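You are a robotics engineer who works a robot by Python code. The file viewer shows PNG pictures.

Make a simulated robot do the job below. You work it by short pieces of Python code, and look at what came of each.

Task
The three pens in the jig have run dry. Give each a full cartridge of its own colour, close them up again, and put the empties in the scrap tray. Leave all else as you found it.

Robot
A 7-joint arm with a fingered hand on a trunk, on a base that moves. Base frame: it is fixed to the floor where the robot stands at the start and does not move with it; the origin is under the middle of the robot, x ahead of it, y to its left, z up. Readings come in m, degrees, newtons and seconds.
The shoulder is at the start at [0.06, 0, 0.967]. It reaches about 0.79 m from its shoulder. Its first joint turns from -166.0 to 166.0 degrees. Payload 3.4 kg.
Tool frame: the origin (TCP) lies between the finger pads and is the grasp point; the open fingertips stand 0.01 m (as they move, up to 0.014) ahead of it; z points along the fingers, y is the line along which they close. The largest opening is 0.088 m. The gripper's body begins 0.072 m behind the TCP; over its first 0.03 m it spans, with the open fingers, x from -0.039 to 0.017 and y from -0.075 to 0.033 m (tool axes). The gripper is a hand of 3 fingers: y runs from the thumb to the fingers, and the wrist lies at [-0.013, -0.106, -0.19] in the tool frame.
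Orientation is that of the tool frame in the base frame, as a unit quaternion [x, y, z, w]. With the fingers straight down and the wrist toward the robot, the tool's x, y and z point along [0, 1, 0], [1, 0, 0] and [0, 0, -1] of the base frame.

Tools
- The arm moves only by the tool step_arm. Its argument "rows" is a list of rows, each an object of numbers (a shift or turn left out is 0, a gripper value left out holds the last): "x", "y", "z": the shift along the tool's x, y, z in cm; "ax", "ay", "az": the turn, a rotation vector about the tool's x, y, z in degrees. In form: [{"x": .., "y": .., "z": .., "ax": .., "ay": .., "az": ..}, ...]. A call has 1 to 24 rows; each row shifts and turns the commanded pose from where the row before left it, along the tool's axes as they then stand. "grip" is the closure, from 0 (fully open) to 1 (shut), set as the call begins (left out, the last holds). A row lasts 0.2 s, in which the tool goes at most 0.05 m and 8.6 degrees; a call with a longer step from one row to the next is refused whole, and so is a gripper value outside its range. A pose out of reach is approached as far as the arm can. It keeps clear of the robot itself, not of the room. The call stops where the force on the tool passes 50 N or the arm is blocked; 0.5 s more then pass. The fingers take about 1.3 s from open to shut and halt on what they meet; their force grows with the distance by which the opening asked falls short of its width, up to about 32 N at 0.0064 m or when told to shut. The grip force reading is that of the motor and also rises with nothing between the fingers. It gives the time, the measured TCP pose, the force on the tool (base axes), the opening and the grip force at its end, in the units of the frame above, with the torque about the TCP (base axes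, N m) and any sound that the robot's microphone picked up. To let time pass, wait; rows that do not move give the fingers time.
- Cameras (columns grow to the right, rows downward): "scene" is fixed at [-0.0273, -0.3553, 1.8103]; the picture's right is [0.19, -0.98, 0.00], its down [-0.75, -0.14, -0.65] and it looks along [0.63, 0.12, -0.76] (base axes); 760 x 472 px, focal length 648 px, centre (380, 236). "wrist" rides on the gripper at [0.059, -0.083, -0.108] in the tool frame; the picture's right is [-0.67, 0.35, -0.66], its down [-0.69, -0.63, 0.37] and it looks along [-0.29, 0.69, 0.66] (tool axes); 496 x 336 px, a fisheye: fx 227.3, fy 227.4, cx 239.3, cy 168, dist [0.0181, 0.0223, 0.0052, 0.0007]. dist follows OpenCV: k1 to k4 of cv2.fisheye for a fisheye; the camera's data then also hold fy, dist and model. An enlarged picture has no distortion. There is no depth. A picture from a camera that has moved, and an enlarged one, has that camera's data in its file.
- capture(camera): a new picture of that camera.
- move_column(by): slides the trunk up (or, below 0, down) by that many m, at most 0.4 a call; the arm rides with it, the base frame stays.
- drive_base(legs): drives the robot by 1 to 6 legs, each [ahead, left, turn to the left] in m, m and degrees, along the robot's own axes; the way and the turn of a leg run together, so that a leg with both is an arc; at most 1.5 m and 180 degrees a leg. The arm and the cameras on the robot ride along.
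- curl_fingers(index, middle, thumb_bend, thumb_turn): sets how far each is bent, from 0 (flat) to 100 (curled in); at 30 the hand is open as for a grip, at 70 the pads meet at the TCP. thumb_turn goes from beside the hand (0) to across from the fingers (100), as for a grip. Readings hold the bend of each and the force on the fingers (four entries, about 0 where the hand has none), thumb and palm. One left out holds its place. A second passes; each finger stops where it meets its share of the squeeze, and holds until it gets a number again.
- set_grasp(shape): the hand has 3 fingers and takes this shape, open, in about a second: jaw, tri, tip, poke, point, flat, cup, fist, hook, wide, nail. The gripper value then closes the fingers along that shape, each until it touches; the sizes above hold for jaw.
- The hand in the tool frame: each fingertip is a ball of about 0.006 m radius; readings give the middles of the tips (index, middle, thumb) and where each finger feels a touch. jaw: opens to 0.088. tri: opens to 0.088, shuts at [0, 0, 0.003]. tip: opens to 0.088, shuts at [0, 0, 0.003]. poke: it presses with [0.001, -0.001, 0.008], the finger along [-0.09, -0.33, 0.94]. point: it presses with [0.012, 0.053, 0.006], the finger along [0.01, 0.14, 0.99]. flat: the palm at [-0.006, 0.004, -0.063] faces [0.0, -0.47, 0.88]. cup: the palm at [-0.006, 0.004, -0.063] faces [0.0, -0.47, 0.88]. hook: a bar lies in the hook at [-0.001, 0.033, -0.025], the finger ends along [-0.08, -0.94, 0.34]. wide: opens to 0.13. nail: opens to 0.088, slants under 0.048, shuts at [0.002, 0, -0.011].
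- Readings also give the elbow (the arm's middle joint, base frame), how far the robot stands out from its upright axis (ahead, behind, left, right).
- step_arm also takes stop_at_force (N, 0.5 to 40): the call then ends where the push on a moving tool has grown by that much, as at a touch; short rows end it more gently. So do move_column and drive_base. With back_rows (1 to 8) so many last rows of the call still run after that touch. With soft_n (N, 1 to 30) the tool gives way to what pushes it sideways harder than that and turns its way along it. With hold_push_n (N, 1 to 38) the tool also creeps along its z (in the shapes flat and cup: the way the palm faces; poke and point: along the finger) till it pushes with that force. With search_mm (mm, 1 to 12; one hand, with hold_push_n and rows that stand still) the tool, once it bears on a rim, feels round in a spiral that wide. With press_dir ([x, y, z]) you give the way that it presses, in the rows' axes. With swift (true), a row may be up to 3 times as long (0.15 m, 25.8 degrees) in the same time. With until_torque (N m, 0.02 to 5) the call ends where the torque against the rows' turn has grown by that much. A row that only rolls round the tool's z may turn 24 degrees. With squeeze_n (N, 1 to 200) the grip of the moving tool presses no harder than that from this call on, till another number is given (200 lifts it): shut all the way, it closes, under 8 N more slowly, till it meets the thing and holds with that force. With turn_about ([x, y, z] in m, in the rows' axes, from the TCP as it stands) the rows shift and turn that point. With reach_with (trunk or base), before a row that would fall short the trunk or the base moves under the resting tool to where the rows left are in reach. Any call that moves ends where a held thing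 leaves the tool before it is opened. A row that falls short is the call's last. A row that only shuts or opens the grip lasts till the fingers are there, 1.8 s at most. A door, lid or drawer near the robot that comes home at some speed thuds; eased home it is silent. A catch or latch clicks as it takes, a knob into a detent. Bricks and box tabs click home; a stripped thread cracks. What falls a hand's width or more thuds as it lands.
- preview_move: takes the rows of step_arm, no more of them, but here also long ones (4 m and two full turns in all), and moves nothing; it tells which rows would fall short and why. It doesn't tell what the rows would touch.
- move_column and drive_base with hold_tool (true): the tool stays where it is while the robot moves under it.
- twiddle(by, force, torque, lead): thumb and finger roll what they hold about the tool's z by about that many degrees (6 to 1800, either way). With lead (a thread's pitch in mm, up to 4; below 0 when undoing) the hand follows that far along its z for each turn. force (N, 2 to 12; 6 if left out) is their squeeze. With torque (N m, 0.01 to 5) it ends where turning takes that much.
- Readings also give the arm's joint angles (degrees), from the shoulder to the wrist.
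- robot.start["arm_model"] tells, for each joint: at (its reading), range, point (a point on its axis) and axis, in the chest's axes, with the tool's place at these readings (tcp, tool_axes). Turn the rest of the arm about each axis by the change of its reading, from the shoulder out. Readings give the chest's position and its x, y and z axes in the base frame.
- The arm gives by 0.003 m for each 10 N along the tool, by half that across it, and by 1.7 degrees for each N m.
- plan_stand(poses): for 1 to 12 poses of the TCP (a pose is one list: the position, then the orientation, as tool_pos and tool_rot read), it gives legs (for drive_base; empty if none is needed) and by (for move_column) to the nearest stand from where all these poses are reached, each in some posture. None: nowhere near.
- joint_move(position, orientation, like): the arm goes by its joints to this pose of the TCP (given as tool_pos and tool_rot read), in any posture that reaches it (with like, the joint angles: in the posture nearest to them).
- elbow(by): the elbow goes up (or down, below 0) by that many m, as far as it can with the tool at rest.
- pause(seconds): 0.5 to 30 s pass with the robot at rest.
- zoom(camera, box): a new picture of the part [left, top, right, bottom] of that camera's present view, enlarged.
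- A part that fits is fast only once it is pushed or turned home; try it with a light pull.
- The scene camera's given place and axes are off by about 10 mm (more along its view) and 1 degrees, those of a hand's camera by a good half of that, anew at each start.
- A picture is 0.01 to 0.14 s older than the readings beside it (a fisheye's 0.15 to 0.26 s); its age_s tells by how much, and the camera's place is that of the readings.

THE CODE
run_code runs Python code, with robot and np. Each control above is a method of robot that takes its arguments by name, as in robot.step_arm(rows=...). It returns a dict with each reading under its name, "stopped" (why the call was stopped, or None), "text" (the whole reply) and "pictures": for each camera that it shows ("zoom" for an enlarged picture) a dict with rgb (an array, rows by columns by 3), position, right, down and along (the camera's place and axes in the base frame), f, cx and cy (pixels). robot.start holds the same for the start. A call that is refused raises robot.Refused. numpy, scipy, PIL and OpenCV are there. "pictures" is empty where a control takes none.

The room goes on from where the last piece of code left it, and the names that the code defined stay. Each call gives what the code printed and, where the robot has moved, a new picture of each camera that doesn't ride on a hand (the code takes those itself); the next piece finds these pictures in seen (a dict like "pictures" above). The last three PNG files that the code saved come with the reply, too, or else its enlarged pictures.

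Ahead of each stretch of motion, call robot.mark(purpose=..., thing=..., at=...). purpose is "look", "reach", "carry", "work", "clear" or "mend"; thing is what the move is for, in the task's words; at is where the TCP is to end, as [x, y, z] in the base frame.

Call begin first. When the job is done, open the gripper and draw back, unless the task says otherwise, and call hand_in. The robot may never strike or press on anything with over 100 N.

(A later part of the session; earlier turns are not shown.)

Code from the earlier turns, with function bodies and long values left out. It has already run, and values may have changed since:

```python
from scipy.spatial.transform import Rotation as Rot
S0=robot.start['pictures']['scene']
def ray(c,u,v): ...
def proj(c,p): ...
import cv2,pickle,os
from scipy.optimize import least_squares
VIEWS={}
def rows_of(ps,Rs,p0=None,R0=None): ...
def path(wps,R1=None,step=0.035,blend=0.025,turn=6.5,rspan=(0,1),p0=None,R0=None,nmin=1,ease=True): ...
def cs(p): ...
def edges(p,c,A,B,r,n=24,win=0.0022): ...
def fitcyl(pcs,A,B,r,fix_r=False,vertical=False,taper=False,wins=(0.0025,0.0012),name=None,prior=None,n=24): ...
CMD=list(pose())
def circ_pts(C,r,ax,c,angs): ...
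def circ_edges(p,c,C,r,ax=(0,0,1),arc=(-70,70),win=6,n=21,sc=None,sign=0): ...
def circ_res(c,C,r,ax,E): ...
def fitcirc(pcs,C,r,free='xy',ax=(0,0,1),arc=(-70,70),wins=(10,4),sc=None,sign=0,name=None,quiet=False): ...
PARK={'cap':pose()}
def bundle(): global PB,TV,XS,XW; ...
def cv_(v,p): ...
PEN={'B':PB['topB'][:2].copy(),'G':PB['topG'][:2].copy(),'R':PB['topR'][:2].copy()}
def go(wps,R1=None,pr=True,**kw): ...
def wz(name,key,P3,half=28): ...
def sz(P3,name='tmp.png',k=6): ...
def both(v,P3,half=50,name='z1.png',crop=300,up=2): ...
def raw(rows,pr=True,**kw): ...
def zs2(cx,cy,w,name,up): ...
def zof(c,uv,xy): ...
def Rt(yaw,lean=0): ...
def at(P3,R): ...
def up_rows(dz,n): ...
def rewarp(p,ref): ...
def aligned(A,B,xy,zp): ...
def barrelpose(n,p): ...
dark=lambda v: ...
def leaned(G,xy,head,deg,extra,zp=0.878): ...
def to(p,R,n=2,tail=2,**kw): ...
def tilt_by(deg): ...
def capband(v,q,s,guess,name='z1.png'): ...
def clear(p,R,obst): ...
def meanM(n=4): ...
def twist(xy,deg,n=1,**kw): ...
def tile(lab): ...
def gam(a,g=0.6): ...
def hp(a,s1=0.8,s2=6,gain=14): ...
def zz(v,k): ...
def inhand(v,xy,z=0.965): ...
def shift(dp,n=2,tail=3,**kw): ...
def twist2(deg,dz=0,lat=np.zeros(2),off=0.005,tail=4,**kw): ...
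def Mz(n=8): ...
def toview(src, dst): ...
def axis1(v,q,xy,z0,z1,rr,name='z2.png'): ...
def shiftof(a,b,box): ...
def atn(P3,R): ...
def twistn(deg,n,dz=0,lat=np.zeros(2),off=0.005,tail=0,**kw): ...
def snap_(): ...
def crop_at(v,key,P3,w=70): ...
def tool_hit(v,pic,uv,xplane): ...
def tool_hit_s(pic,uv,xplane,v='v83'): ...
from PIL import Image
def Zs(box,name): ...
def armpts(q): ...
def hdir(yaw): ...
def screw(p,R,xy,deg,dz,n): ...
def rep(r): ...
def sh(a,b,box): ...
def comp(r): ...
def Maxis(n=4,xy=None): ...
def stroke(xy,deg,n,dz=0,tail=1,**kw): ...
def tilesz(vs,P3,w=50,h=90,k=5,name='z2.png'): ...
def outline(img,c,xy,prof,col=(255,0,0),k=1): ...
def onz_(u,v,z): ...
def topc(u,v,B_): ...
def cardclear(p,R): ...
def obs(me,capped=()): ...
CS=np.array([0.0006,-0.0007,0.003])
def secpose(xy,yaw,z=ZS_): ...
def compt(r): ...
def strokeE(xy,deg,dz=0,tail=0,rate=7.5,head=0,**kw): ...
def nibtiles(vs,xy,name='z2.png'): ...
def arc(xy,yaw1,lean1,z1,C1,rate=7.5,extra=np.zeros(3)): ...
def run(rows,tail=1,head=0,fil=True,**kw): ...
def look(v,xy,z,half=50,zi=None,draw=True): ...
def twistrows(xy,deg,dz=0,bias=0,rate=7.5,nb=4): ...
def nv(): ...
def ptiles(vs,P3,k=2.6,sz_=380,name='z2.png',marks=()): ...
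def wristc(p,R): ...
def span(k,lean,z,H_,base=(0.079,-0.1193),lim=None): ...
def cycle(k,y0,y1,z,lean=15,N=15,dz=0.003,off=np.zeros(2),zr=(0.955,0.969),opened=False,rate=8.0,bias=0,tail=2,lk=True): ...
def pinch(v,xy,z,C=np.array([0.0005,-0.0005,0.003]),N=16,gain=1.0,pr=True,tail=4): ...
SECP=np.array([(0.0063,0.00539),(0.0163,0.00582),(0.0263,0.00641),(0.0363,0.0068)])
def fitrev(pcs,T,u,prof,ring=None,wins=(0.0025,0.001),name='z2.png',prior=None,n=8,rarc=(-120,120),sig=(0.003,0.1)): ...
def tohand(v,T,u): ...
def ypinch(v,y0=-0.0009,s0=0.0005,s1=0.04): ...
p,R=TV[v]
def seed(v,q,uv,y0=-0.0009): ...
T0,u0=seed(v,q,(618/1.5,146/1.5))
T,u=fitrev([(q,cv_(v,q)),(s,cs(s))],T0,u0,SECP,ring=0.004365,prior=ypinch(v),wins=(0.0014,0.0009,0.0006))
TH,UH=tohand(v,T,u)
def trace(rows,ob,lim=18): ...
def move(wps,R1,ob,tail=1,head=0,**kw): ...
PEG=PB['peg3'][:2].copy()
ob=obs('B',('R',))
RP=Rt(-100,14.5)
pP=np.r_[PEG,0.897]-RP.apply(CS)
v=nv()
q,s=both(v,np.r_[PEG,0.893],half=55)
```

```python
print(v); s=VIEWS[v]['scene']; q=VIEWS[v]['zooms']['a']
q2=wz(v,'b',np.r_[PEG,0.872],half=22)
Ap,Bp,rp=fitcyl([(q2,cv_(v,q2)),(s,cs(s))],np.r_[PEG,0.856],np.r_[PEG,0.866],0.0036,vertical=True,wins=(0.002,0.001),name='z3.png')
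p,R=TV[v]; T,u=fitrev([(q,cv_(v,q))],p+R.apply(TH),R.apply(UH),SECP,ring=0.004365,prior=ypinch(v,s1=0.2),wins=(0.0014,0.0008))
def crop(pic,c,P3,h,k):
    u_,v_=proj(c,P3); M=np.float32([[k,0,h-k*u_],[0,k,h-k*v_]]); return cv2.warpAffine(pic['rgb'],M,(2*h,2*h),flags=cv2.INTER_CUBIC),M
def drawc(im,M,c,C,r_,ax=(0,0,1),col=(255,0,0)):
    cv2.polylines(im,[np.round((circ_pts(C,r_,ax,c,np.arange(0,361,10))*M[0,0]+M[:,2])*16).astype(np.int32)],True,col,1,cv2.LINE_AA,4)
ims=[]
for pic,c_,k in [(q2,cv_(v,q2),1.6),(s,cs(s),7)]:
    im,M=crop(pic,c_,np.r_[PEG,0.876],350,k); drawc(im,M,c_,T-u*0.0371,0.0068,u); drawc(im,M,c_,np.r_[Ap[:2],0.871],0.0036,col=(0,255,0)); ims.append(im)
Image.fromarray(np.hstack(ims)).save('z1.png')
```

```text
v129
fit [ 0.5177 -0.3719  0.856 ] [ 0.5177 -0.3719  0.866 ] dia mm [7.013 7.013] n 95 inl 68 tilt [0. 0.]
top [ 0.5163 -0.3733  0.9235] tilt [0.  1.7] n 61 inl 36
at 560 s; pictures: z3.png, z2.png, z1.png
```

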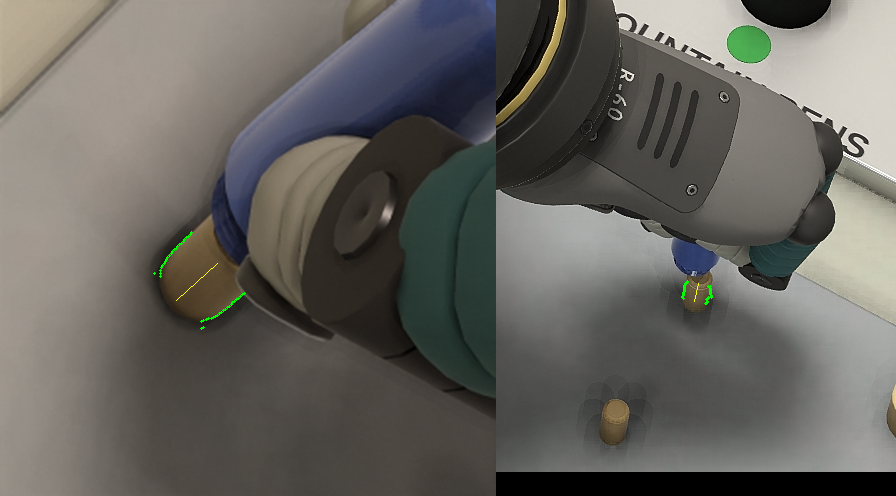

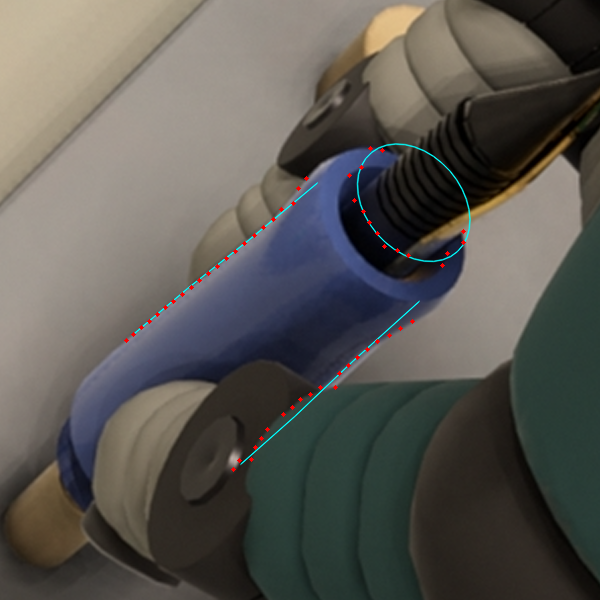

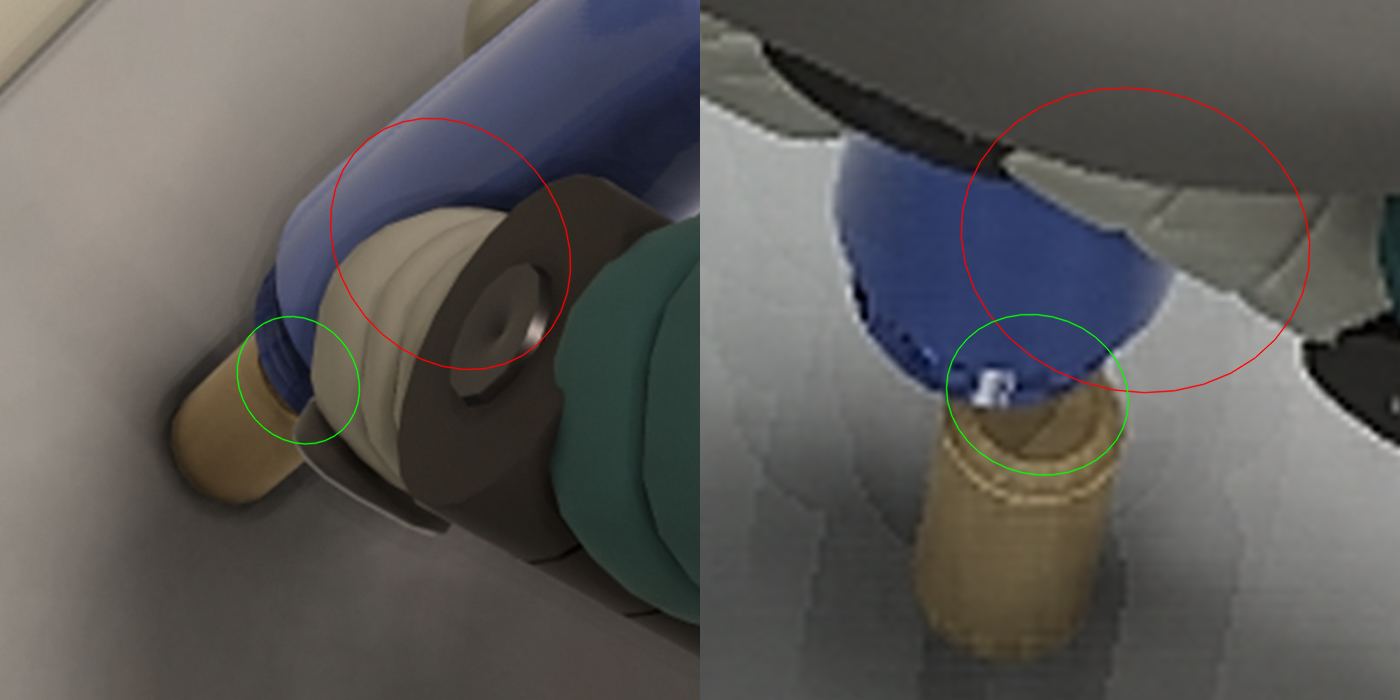

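```python
cq,cq2,csc=cv_(v,q),cv_(v,q2),cs(s)
_,Mw=crop(q2,cq2,np.r_[PEG,0.876],350,1.6); _,Ms=crop(s,csc,np.r_[PEG,0.876],350,7)
un=lambda M,pts:(np.array(pts,float)-M[:,2])/M[0,0]
bs=un(Ms,[(135,205),(150,268),(200,330),(260,363),(340,376),(410,355),(460,305),(472,268)])
bw=un(Mw,[(300,205),(282,235),(277,270),(283,310),(297,345),(310,368)])
sps=un(Ms,[(157,308),(185,360),(230,394),(300,407),(360,398)]); spw=un(Mw,[(256,305),(257,340),(268,378),(290,408)])
Ct,_=fitcirc([(q,cq)],seed(v,q,(503/1.452,213/1.452))[0],0.004365,free='xyz',arc=(-115,115),wins=(6,3),name='z3.png')
e_top=circ_edges(q,cq,Ct,0.004365,(0,0,1),(-115,115),3)
def f(x):
    T=x[:3]; u=np.r_[x[3:5],1]; u/=np.linalg.norm(u)
    return np.r_[circ_res(cq,T,0.004365,u,e_top),circ_res(csc,T-u*0.0371,0.00685,u,bs),circ_res(cq2,T-u*0.0371,0.00685,u,bw),circ_res(csc,T-u*(0.0371+x[5]),x[6],u,sps),circ_res(cq2,T-u*(0.0371+x[5]),x[6],u,spw)]/0.0001
so=least_squares(f,np.r_[Ct,0,-0.1,0.004,0.0056],loss='soft_l1',x_scale=[0.001]*3+[0.03]*2+[0.001]*2); x=so.x; T=x[:3]; u=np.r_[x[3:5],1]; u/=np.linalg.norm(u)
print('T',T,'tilt',np.degrees(u[:2]),'spigot',x[5:]*1000,'res',np.round(so.fun,1))
TH,UH=tohand(v,T,u); print(np.round(TH*1000,1),np.round(UH,3),'at pinch',np.round((TH-UH*(TH[2]-0.003)/UH[2])*1000,1)); print('bottom',T-u*(0.0371+x[5]),'peg',Ap)
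ims=[]
for pic,c_,k in [(q2,cq2,1.6),(s,csc,7)]:
    im,M=crop(pic,c_,np.r_[PEG,0.876],350,k); drawc(im,M,c_,T-u*0.0371,0.00685,u); drawc(im,M,c_,T-u*(0.0371+x[5]),x[6],u,col=(255,255,0)); drawc(im,M,c_,np.r_[Ap[:2],0.8695],0.0035,col=(0,255,0)); drawc(im,M,c_,np.r_[Ap[:2],0.8535],0.0035,col=(0,255,0)); ims.append(im)
Image.fromarray(np.hstack(ims)).save('z1.png')
```

```text
circle [ 0.5165 -0.3727  0.9213] dia mm 8.73 n 20 inl 20
T [ 0.5168 -0.3721  0.9219] tilt [-0.4448 -4.0946] spigot [1.7431 7.3529] res [ 0.9  0.8  0.6  0.1 -0.5 -0.6 -0.5 -0.6 -0.4  0.2  0.4  0.6  0.7  0.8 -0.2  0.4  0.  -0.  -0.7 -0.5  0.3  0.8  0.8  0.4  0.8  0.1 -1.  -2.4 13.4
  9.6  4.  -1.6 -5.3 -6.7 -5.1  0.8  2.8  0.4 -2.2  0.6  0.3  0.1 -2.2]
[  6.   -0.1 -20.4] [ 0.252  0.067 -0.965] at pinch [-0.1 -1.7  3. ]
bottom [ 0.5171 -0.3693  0.8832] peg [ 0.5177 -0.3719  0.856 ]
at 560 s; pictures: z3.png, z1.png
```

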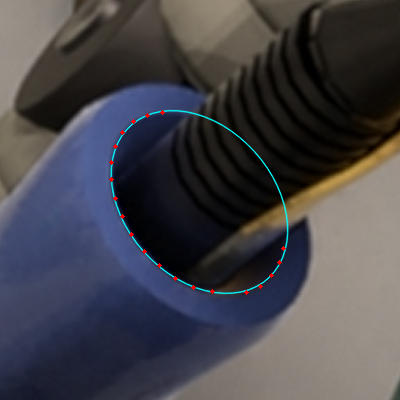

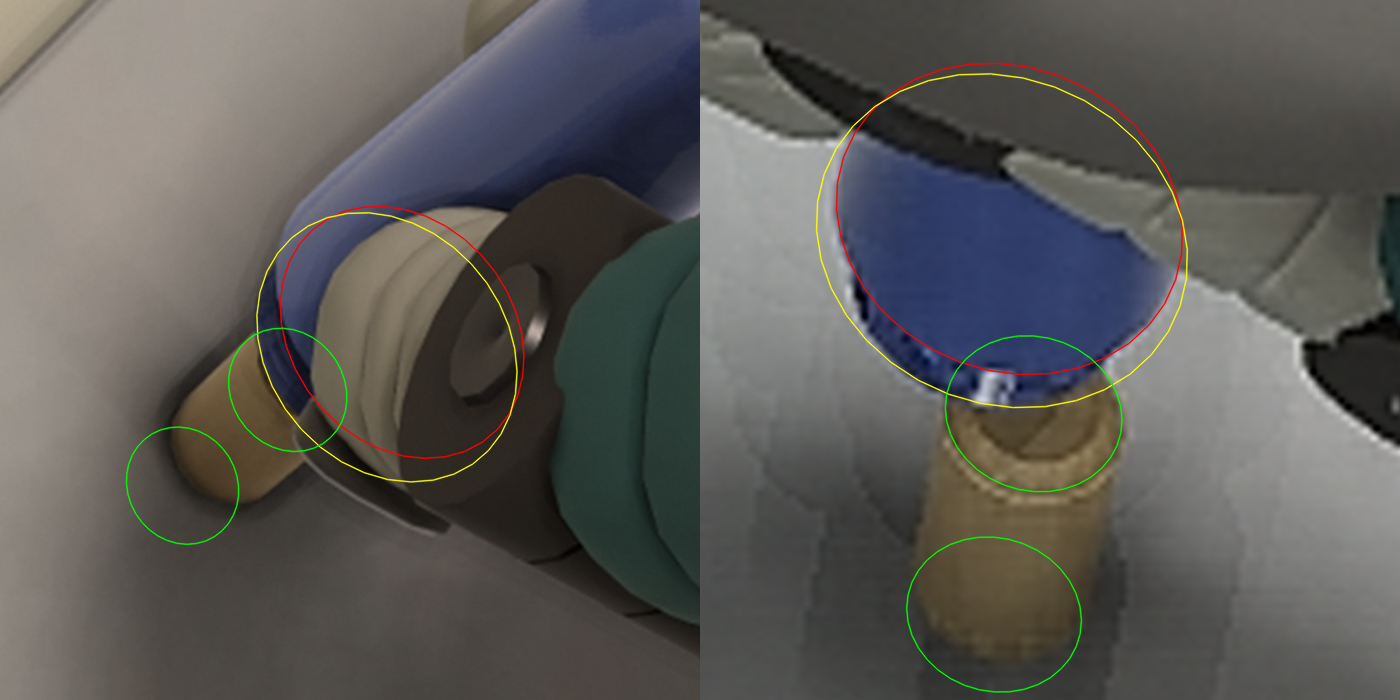

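```python
def align_rows(v,Bot,u,xy,n=2,drop=0.0):
    """turn the held part upright about its bottom and put that over xy; all measured in view v"""
    p,R=TV[v]; w=np.cross(u,[0,0,1.]); dR=Rot.from_rotvec(w/max(np.linalg.norm(w),1e-9)*np.arcsin(np.linalg.norm(w)))
    p1=np.r_[xy,Bot[2]-drop]+dR.apply(p-Bot); return CMD[0]+(p1-p),dR*CMD[1]
Bot=T-u*0.0415; p1,R1=align_rows(v,Bot,u,Ap[:2],drop=0.003); print(np.round((p1-CMD[0])*1000,1))
robot.mark(purpose='carry',thing='grip section of the blue pen',at=(p1-[0,0,0.021]).round(4).tolist())
r=to(p1,R1,n=2,tail=1,pr=False); print(compt(r))
v=nv(); q,s=both(v,np.r_[PEG,0.885],half=40)
```

```text
[ 0.8 -1.3 -2.8]
t 561.0 yaw -100 Fh 0.6 Fy -0.5 Fz -1.2 p [0.5159, -0.3737, 0.8972] ff [9.1, 0.1, 9.2] Mz 0.02 tips [[1.1, 8.2, 4.2], [0.7, -11.1, 2.5]]
at 561 s; pictures: scene, z1.png
```

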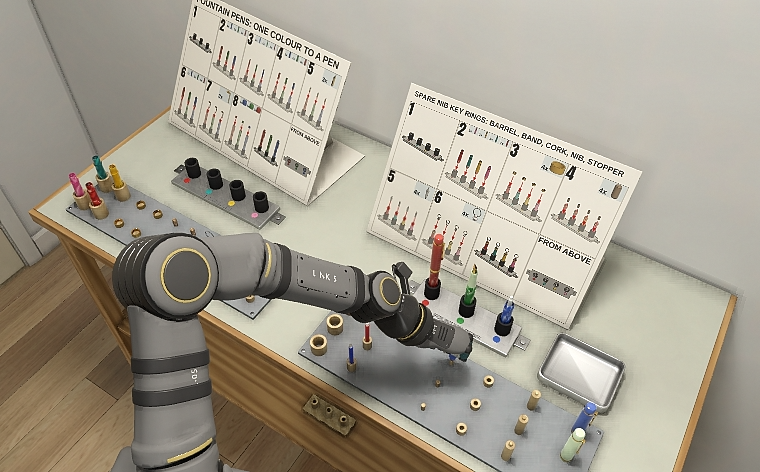

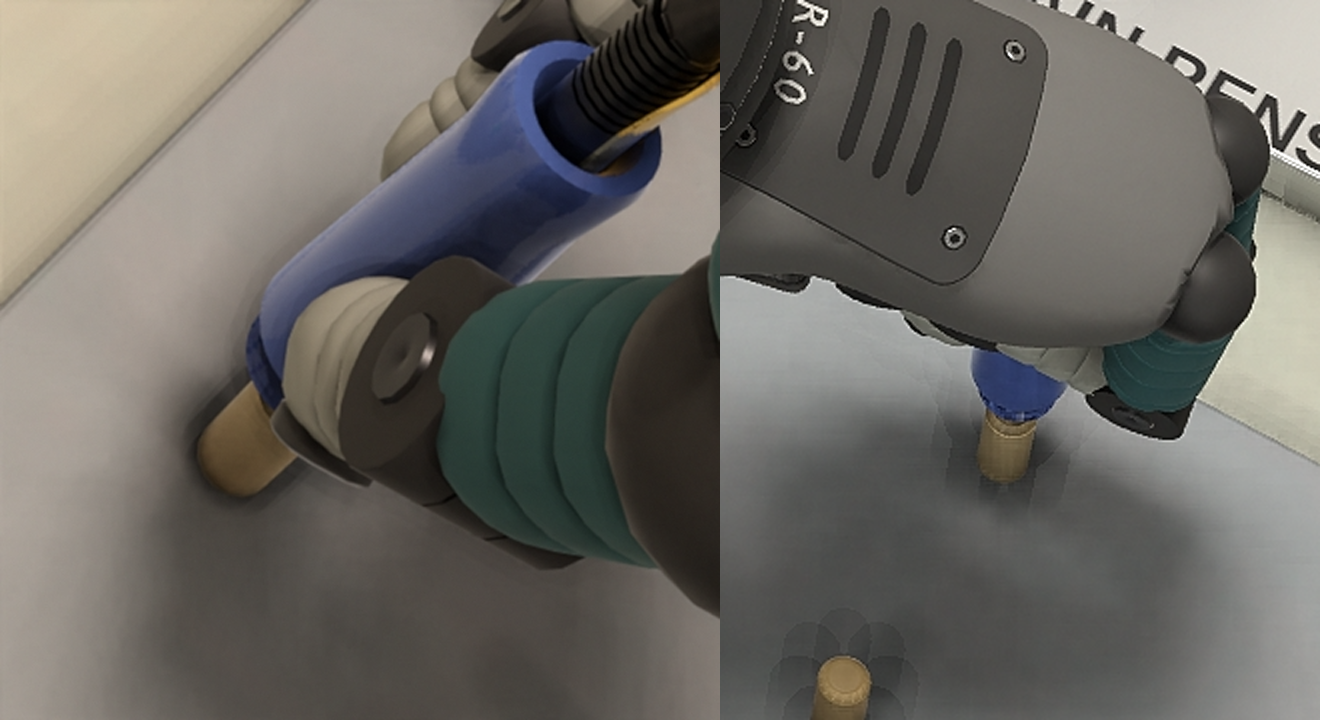

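```python
def lateral(c,P3):
    d=(np.array(P3)-c['position'])*[1,1,0]; d/=np.linalg.norm(d); return np.array([-d[1],d[0],0]),d
cq=cv_(v,q); p,R=TV[v]
T1,u1=fitrev([(q,cq)],p+R.apply(TH),R.apply(UH),SECP,ring=0.004365,prior=ypinch(v,y0=-0.0016,s0=0.0003,s1=1),wins=(0.001,0.0006),sig=(0.001,0.02))
a=axis1(v,q,Ap[:2],0.859,0.868,(0.0035,0.0035),name='z3.png')
nl,dv=lateral(cq,T1); B1=T1-u1*0.0415; print('bottom',B1,'peg',a,'lateral mm',(B1[:2]-a)@nl[:2]*1000,nl)
```

```text
top [ 0.5173 -0.372   0.9187] tilt [-0.6  1.2] n 45 inl 37
fit [ 0.5178 -0.3719  0.859 ] [ 0.5178 -0.3719  0.868 ] dia mm [6.7878 7.2061] n 48 inl 45 tilt [0. 0.]
bottom [ 0.5177 -0.3729  0.8772] peg [ 0.5178 -0.3719] lateral mm 0.37243648698176124 [ 0.8909 -0.4543  0.    ]
at 561 s; pictures: z2.png, z3.png
```

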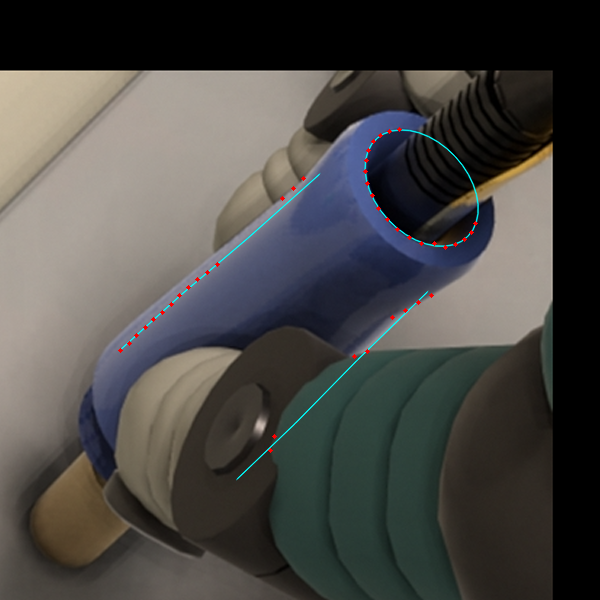

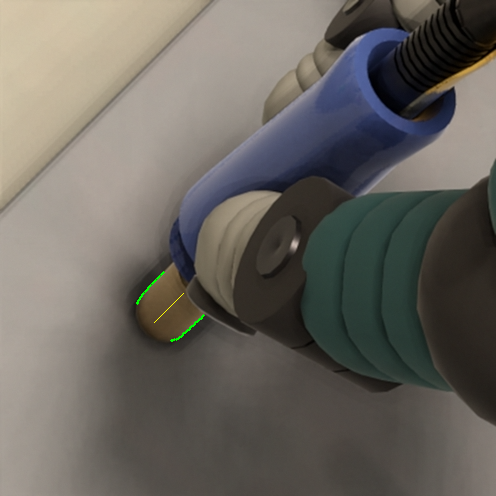

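```python
def descend(d,dxy=np.zeros(3),F=3,step=0.004,**kw):
    n=int(np.ceil(d/step)); ps=[CMD[0]+dxy-[0,0,d*(i+1)/n] for i in range(n)]
    r=raw(rows_of(ps,[CMD[1]]*n,CMD[0],CMD[1]),pr=False,stop_at_force=F,**kw); print(compt(r))
    if r['stopped']: CMD[0][2]=r['tool_pos'][2]
    return r
r=descend(0.025,-0.0006*nl)
v=nv(); q,s=both(v,np.r_[PEG,0.875],half=45)
```

```text
t 563.0 yaw -100 Fh 1.1 Fy 1.6 Fz 1.3 p [0.5144, -0.3723, 0.8804] ff [10.7, 0.1, 9.0] Mz -0.01 tips [[0.9, 8.9, 4.2], [0.7, -11.1, 2.5]]  stopped in row 7: the force on the tool changed by as much as was asked; the commanded pose now lies on the row's line, as far along as the tool got
at 563 s; pictures: scene, z1.png
```

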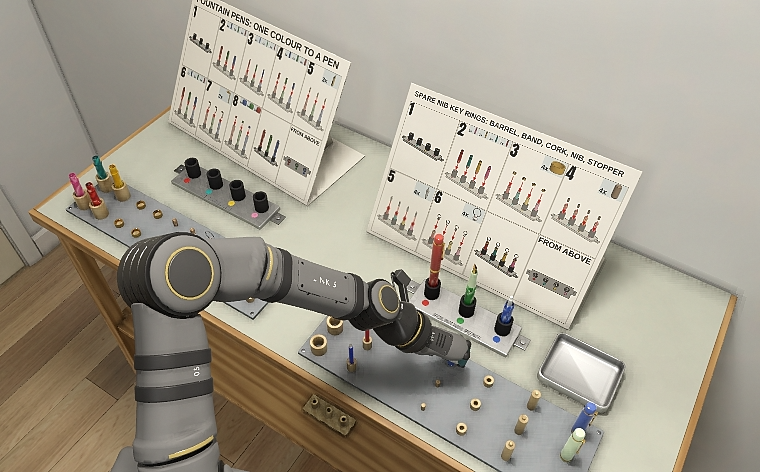

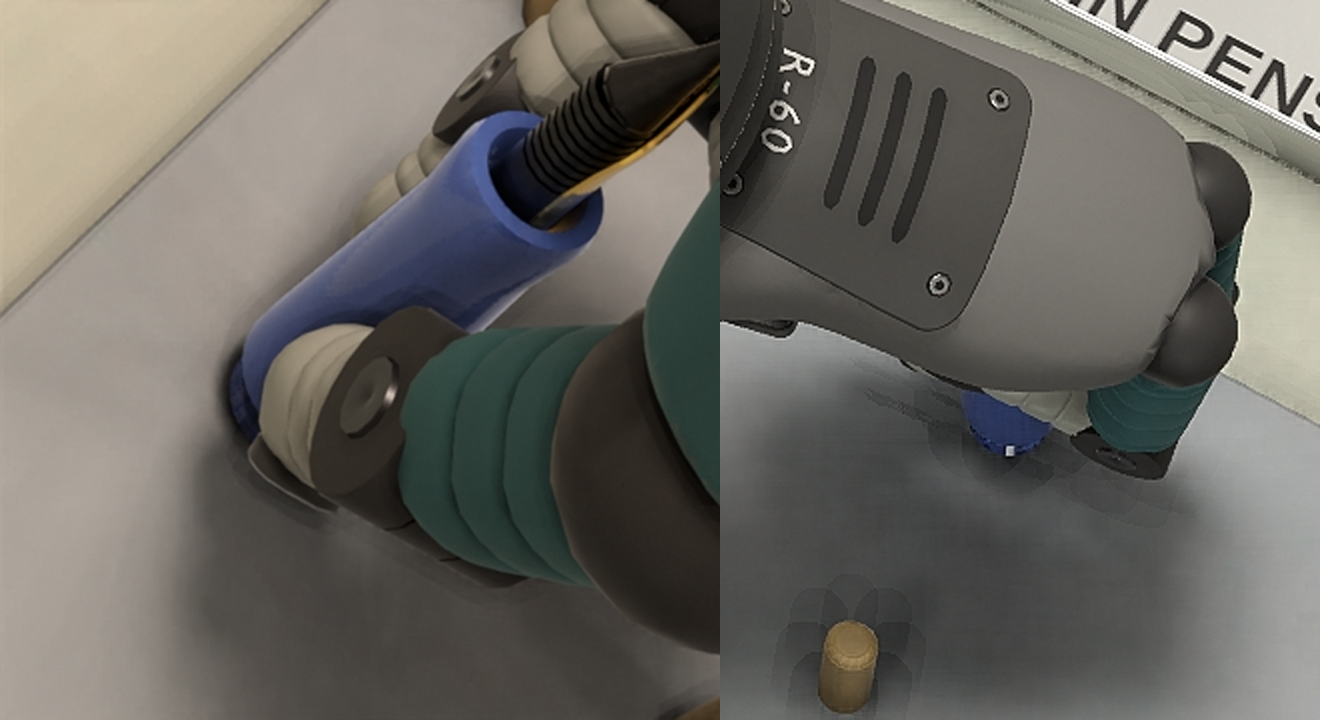

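```python
PARK['secB']=(CMD[0].copy(),CMD[1])
ims=[]
for xy,zt in [(PEN['B'],0.945),(PB['cartB'][:2],0.915)]:
    s_=sz(np.r_[xy,zt]); c_=cs(s_); im,M=crop(s_,c_,np.r_[xy,zt],350,5)
    for z in np.arange(round(zt-0.02,3),zt+0.021,0.005):
        a=proj(c_,np.r_[xy,z])*5+M[:,2]; cv2.circle(im,(int(a[0]),int(a[1])),2,(255,0,0),-1); cv2.putText(im,'%.3f'%z,(int(a[0])+130,int(a[1])+4),0,0.45,(255,0,0),1)
    ims.append(im)
Image.fromarray(np.hstack(ims)).save('z1.png')
```

```text
at 563 s; pictures: tmp.png, z1.png
```

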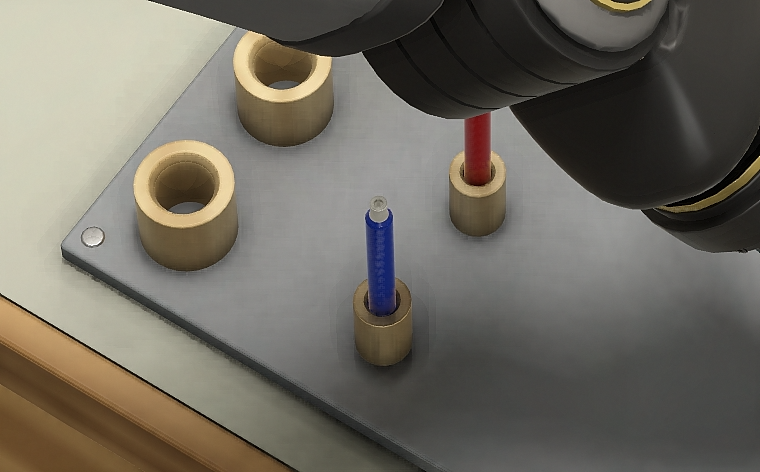

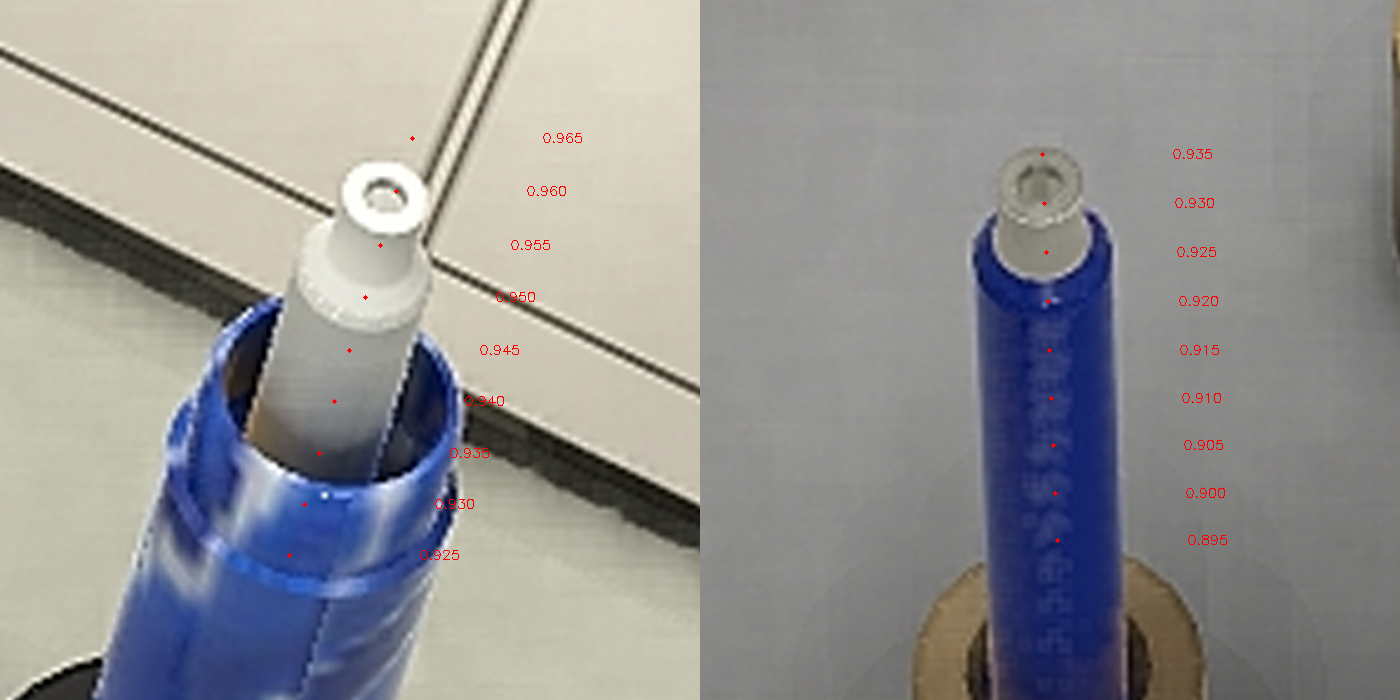

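```python
c=cs(S0); TRAY=np.array([onz_(u_/2,v_/2,0.868) for u_,v_ in [(1122,666),(1253,735),(1214,822),(1075,746)]]); print(TRAY,TRAY.mean(0))
ZCAR=0.948; RC_=Rt(-98,15); pC=np.r_[PEN['B'],ZCAR]-RC_.apply(CS)
ob=obs('B',('R',))
robot.mark(purpose='reach',thing='empty cartridge of the blue pen',at=pC.round(4).tolist())
r=move([CMD[0]+[0,0,0.062],np.r_[0.565,-0.435,0.985],pC+[0,0,0.03],pC],RC_,ob,head=2,tail=2,step=0.025,blend=0.02,rspan=(0.25,0.8),grip=0.76)
v=nv(); q,s=look(v,PEN['B'],0.945,half=40,zi=ZCAR)
a=axis1(v,q,PEN['B'],0.943,0.952,(0.0036,0.0036)); print(inhand(v,a,ZCAR))
```

```text
[[ 0.6091 -0.5494  0.868 ]
 [ 0.5641 -0.6577  0.868 ]
 [ 0.4781 -0.6241  0.868 ]
 [ 0.5229 -0.5131  0.868 ]] [ 0.5436 -0.5861  0.868 ]
rows 10 {'G': 17} every row is in reach
t 566.7 yaw -98 Fh 0.0 Fy -0.2 Fz 0.1 p [0.5972, -0.4516, 0.9488] ff [0.1, 0.0, 0.1] Mz -0.02 tips [[-0.6, 16.8, 3.0], [0.6, -16.8, 2.7]]  
   reading-cmd [-0.9 -0.9 -1.9] [ 0.   -0.09  0.02]
resect ['gdot', 'bdot'] [ 0.5977 -0.4509  0.9499] [0.  0.8 0.1] [ 0.01  0.   -0.02] res [-0.8 -0.   0.7  0.4]
v132 TV-CMD [-0.2  0.  -0.4] inhand [ 1.12 -0.89  2.29]
fit [ 0.5998 -0.4504  0.943 ] [ 0.5998 -0.4504  0.952 ] dia mm [7.5643 7.3694] n 47 inl 46 tilt [0. 0.]
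[ 1.42 -0.79  2.37]
at 567 s; pictures: scene, z1.png, z3.png, z2.png
```

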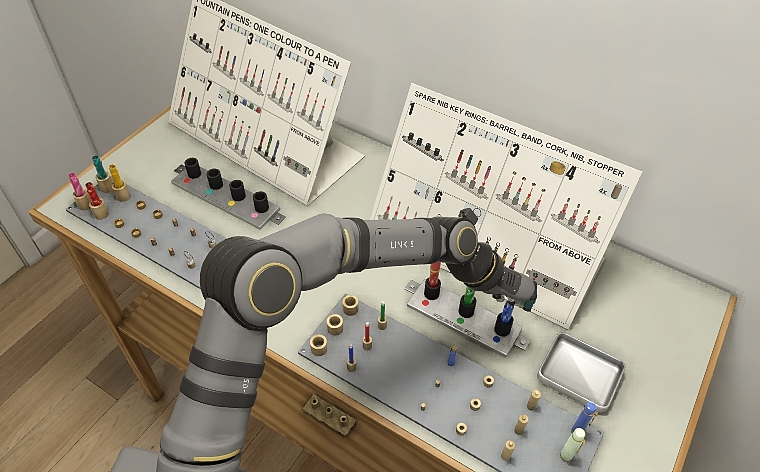

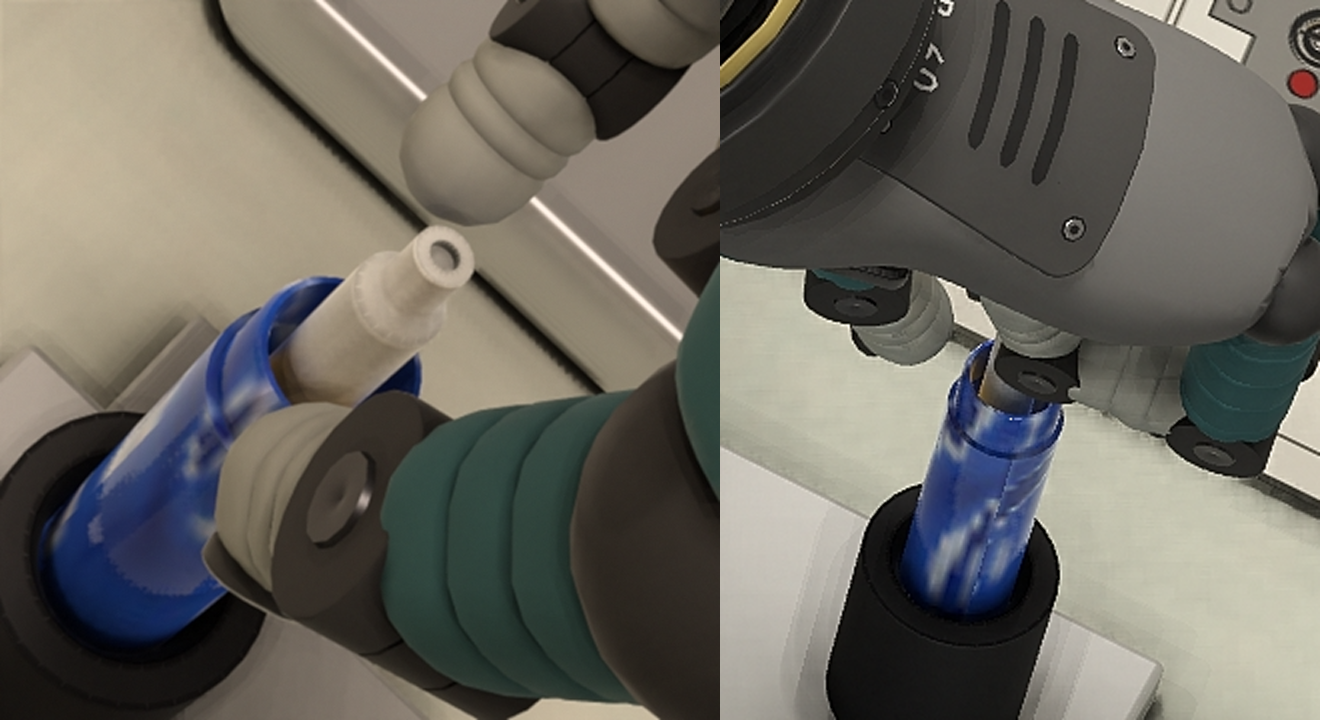

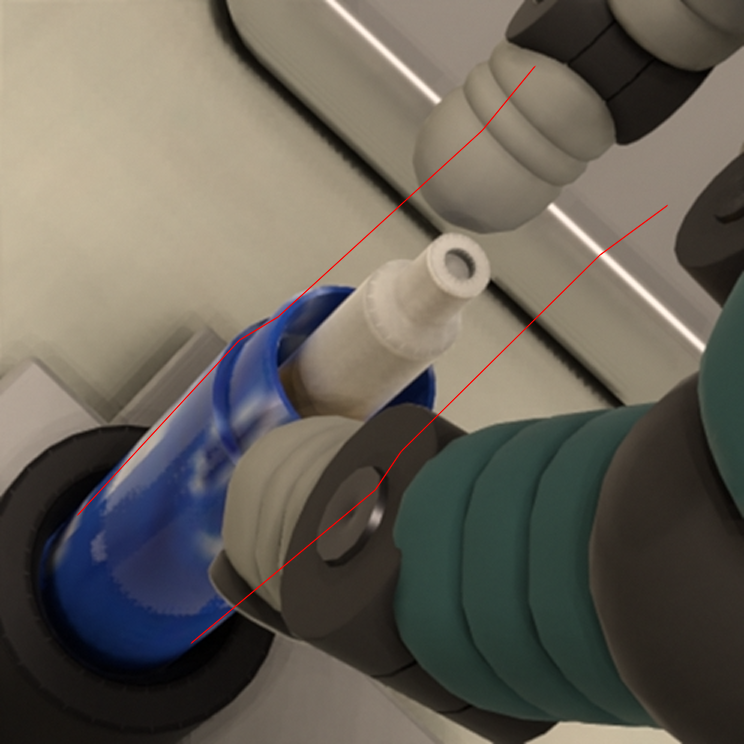

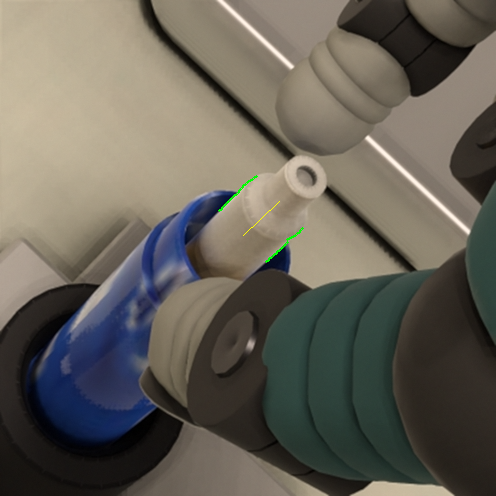

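```python
CC=np.array([0.0008,-0.0008,0.003])
robot.mark(purpose='carry',thing='empty cartridge of the blue pen',at=[0.536,-0.606,0.875])
CMD[0][2]-=0.0
AX=pinch(v,(a+PEN['B'])/2,ZCAR,C=CC,N=6,tail=5)
r=shift([0,0,0.007],n=2,tail=2,pr=False); print(compt(r))
v=nv(); q,s=look(v,PEN['B'],0.948,half=40,zi=ZCAR,draw=False)
```

```text
shift [0.3 0.  0. ] t 569.1 yaw -98 Fh -0.1 Fy -0.5 Fz 0.1 p [0.597, -0.4515, 0.9489] ff [6.1, 0.1, 6.5] Mz 0.0 tips [[1.3, 8.1, 3.0], [-0.9, -6.4, 2.0]]  
t 570.0 yaw -98 Fh -0.2 Fy 0.6 Fz 0.2 p [0.5967, -0.4515, 0.9563] ff [6.3, 0.0, 6.2] Mz 0.0 tips [[1.3, 8.1, 3.0], [-0.9, -6.4, 2.0]]  
resect ['gdot', 'bdot'] [ 0.5976 -0.4502  0.9568] [-0.   1.  -0.5] [ 0.02 -0.   -0.02] res [-0.3 -0.5  0.   1.1]
v133 TV-CMD [-0.6  0.7 -0.5] inhand [-0.42 -0.27  9.  ]
at 570 s; pictures: scene, z1.png
```

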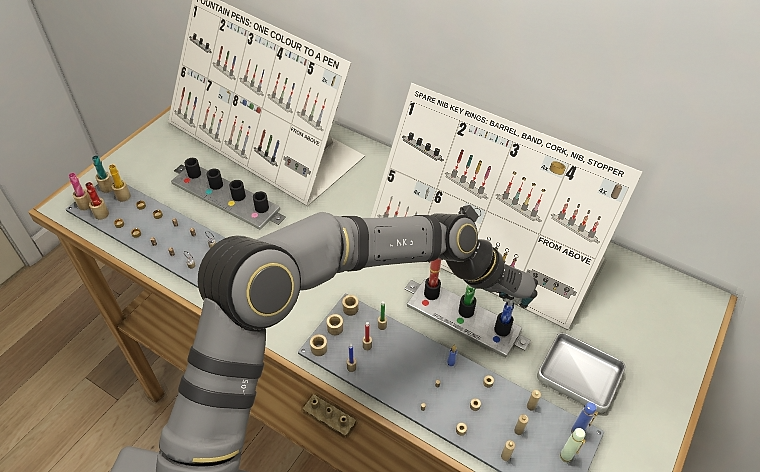

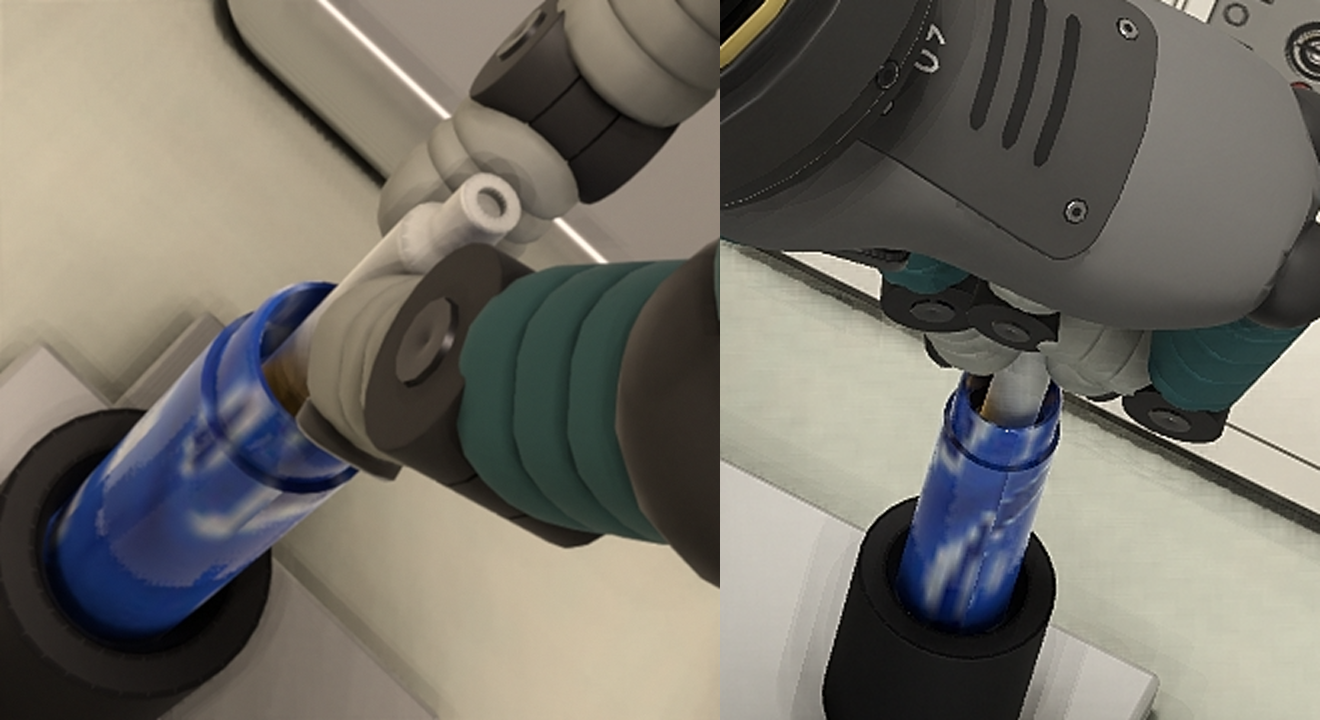

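```python
r=go([CMD[0]+[0,0,0.060]],step=0.012,tail=1,pr=False); print(compt(r))
v=nv(); q,s=look(v,PEN['B'],0.975,half=60,zi=1.015,draw=False)
```

```text
t 571.8 yaw -98 Fh 0.5 Fy -0.5 Fz -0.2 p [0.5979, -0.4504, 1.0171] ff [6.2, 0.0, 6.2] Mz -0.02 tips [[1.3, 8.1, 3.0], [-0.9, -6.4, 2.0]]  
resect ['gdot', 'bdot'] [ 0.5982 -0.45    1.0165] [ 0.2  0.6 -0.5] [ 0.02 -0.01 -0.01] res [ 0.2 -0.6 -0.6  1. ]
v134 TV-CMD [ 0.1  0.8 -0.8] inhand [0.86 0.02 1.79]
at 572 s; pictures: scene, z1.png
```

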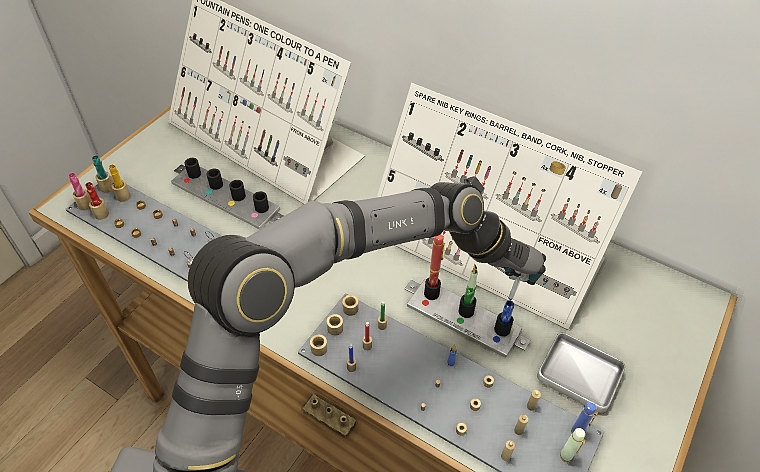

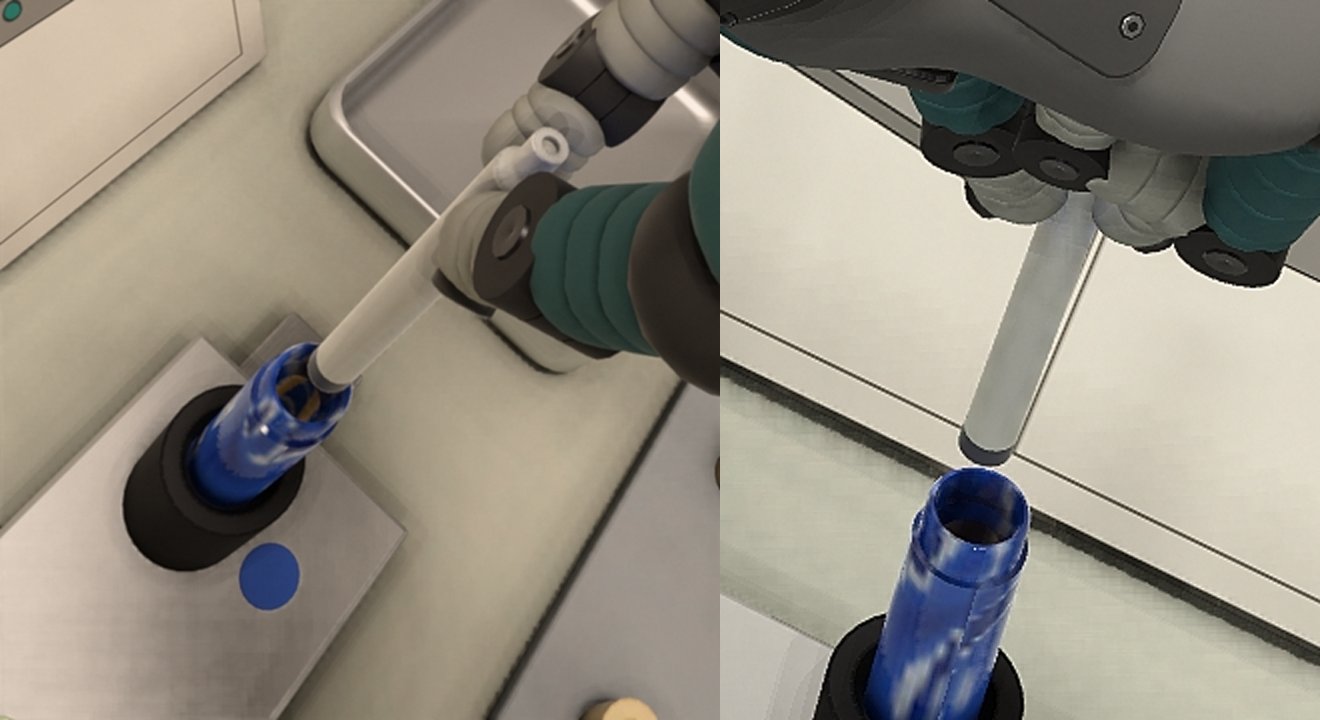

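```python
TC=TRAY.mean(0); YT=-22; RT_=Rt(YT,45); UC=np.array([np.sin(np.radians(15)),0,-np.cos(np.radians(15))])
def traypose(lat,z): return np.r_[(TC-0.022*hdir(YT)+lat*hdir(YT-90))[:2],z]-RT_.apply(CC)
def foottrace(rows,L=0.061):
    p,R=CMD[0].copy(),CMD[1]; out=[]
    for w in rows:
        p=p+R.apply([w.get(k,0)/100 for k in 'xyz']); R=R*Rot.from_rotvec([w.get(k,0) for k in('ax','ay','az')],degrees=True)
        f_=p+R.apply(CC-UC*L); out.append((np.round((f_-TC)@hdir(YT)*1000),np.round((f_-TC)@hdir(YT-90)*1000),round(f_[2],3)))
    return [tuple(float(a) for a in o) for o in out]
pt=traypose(0.010,0.912); ob=obs('B',('R',)); ob['B']=(PEN['B'],0.94,0.008)
wps=[np.r_[pt[:2]+[0.012,0.03],1.0],pt+[0,0,0.03],pt]
print(foottrace(path(wps,RT_,p0=CMD[0],R0=CMD[1],turn=7.5,blend=0.03,rspan=(0.05,0.9))))
print(clear(traypose(0.01,0.872),RT_,ob))
r=move(wps,RT_,ob,turn=7.5,blend=0.03,rspan=(0.05,0.9),tail=1)
v=nv(); q,s=both(v,np.r_[TC[:2],0.875],half=70,crop=390)
```

```text
[(137.0, 2.0, 0.952), (123.0, 5.0, 0.95), (108.0, 8.0, 0.948), (94.0, 10.0, 0.947), (79.0, 12.0, 0.945), (65.0, 14.0, 0.944), (51.0, 15.0, 0.942), (38.0, 15.0, 0.937), (27.0, 15.0, 0.928), (19.0, 14.0, 0.914), (14.0, 12.0, 0.9), (11.0, 10.0, 0.884), (9.0, 10.0, 0.867), (8.0, 10.0, 0.859)]
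{'cartG': 362, 'cartR': 368, 'cartB': 379, 'tall3': 104, 'tall2': 125, 'capB': 27, 'capG': 56, 'G': 242, 'R': 307, 'B': 170}
rows 14 {} would fall short: row 10, 11, 12, 13 (row 10: the arm is stretched; short by 0.007 m and 3.0 degrees; no clear posture reaches the last pose from here; it does with the base 0.0 m ahead and -0.2 to the left; with reach_with the robot looks for a place from which the rows are in reach)
Traceback (most recent call last):
  File "code214", line 14, in <module>
    r=move(wps,RT_,ob,turn=7.5,blend=0.03,rspan=(0.05,0.9),tail=1)
  File "code204", line 11, in move
    assert t.startswith('every row') and min(list(w.values())+[99])>3
           ^^^^^^^^^^^^^^^^^^^^^^^^^^^^^^^^^^^^^^^^^^^^^^^^^^^^^^^^^^
AssertionError
at 572 s; pictures: scene
```

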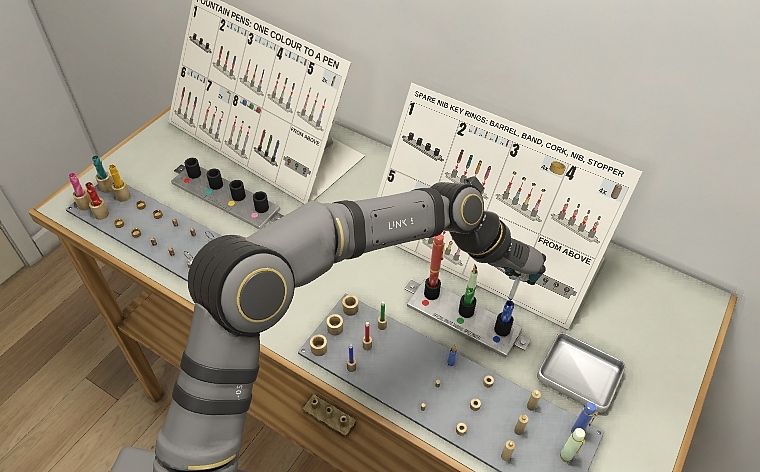

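```python
RT_=Rt(YT,-20)
def traypose(lat,z): return np.r_[(TC+0.022*hdir(YT)+lat*hdir(YT-90))[:2],z]-RT_.apply(CC)
pt=traypose(0.010,0.910)
wps=[np.r_[pt[:2]+[0.006,0.012],1.0],pt+[0,0,0.03],pt]
print(foottrace(path(wps,RT_,p0=CMD[0],R0=CMD[1],turn=7.5,blend=0.03,rspan=(0.05,0.9))))
ob['sec']=(PEG,0.926,0.007); print(clear(traypose(0.01,0.872),RT_,ob),cardclear(traypose(0.01,0.872),RT_))
r=move(wps,RT_,ob,turn=7.5,blend=0.03,rspan=(0.05,0.9),tail=1)
v=nv(); q,s=both(v,np.r_[TC[:2],0.875],half=70,crop=390)
```

```text
[(139.0, 2.0, 0.952), (122.0, 2.0, 0.95), (104.0, 1.0, 0.948), (86.0, 1.0, 0.946), (68.0, 2.0, 0.944), (49.0, 3.0, 0.943), (32.0, 4.0, 0.94), (16.0, 5.0, 0.932), (5.0, 6.0, 0.921), (-2.0, 7.0, 0.908), (-7.0, 8.0, 0.895), (-12.0, 10.0, 0.881), (-13.0, 10.0, 0.867), (-13.0, 10.0, 0.86)]
{'cartG': 186, 'cartR': 198, 'cartB': 219, 'tall3': 47, 'tall2': 86, 'capB': 47, 'capG': 83, 'G': 94, 'R': 150, 'B': 49, 'sec': 55} 46
rows 14 {} every row is in reach
t 575.4 yaw -22 Fh 0.5 Fy 0.2 Fz 0.2 p [0.5621, -0.5686, 0.9133] ff [3.1, 0.0, 3.1] Mz -0.04 tips [[1.4, 8.8, 3.6], [0.4, -8.0, 2.8]]  
   reading-cmd [0.2 0.9 0.2] [ 0.36  0.1  -0.05]
at 575 s; pictures: scene, z1.png
```

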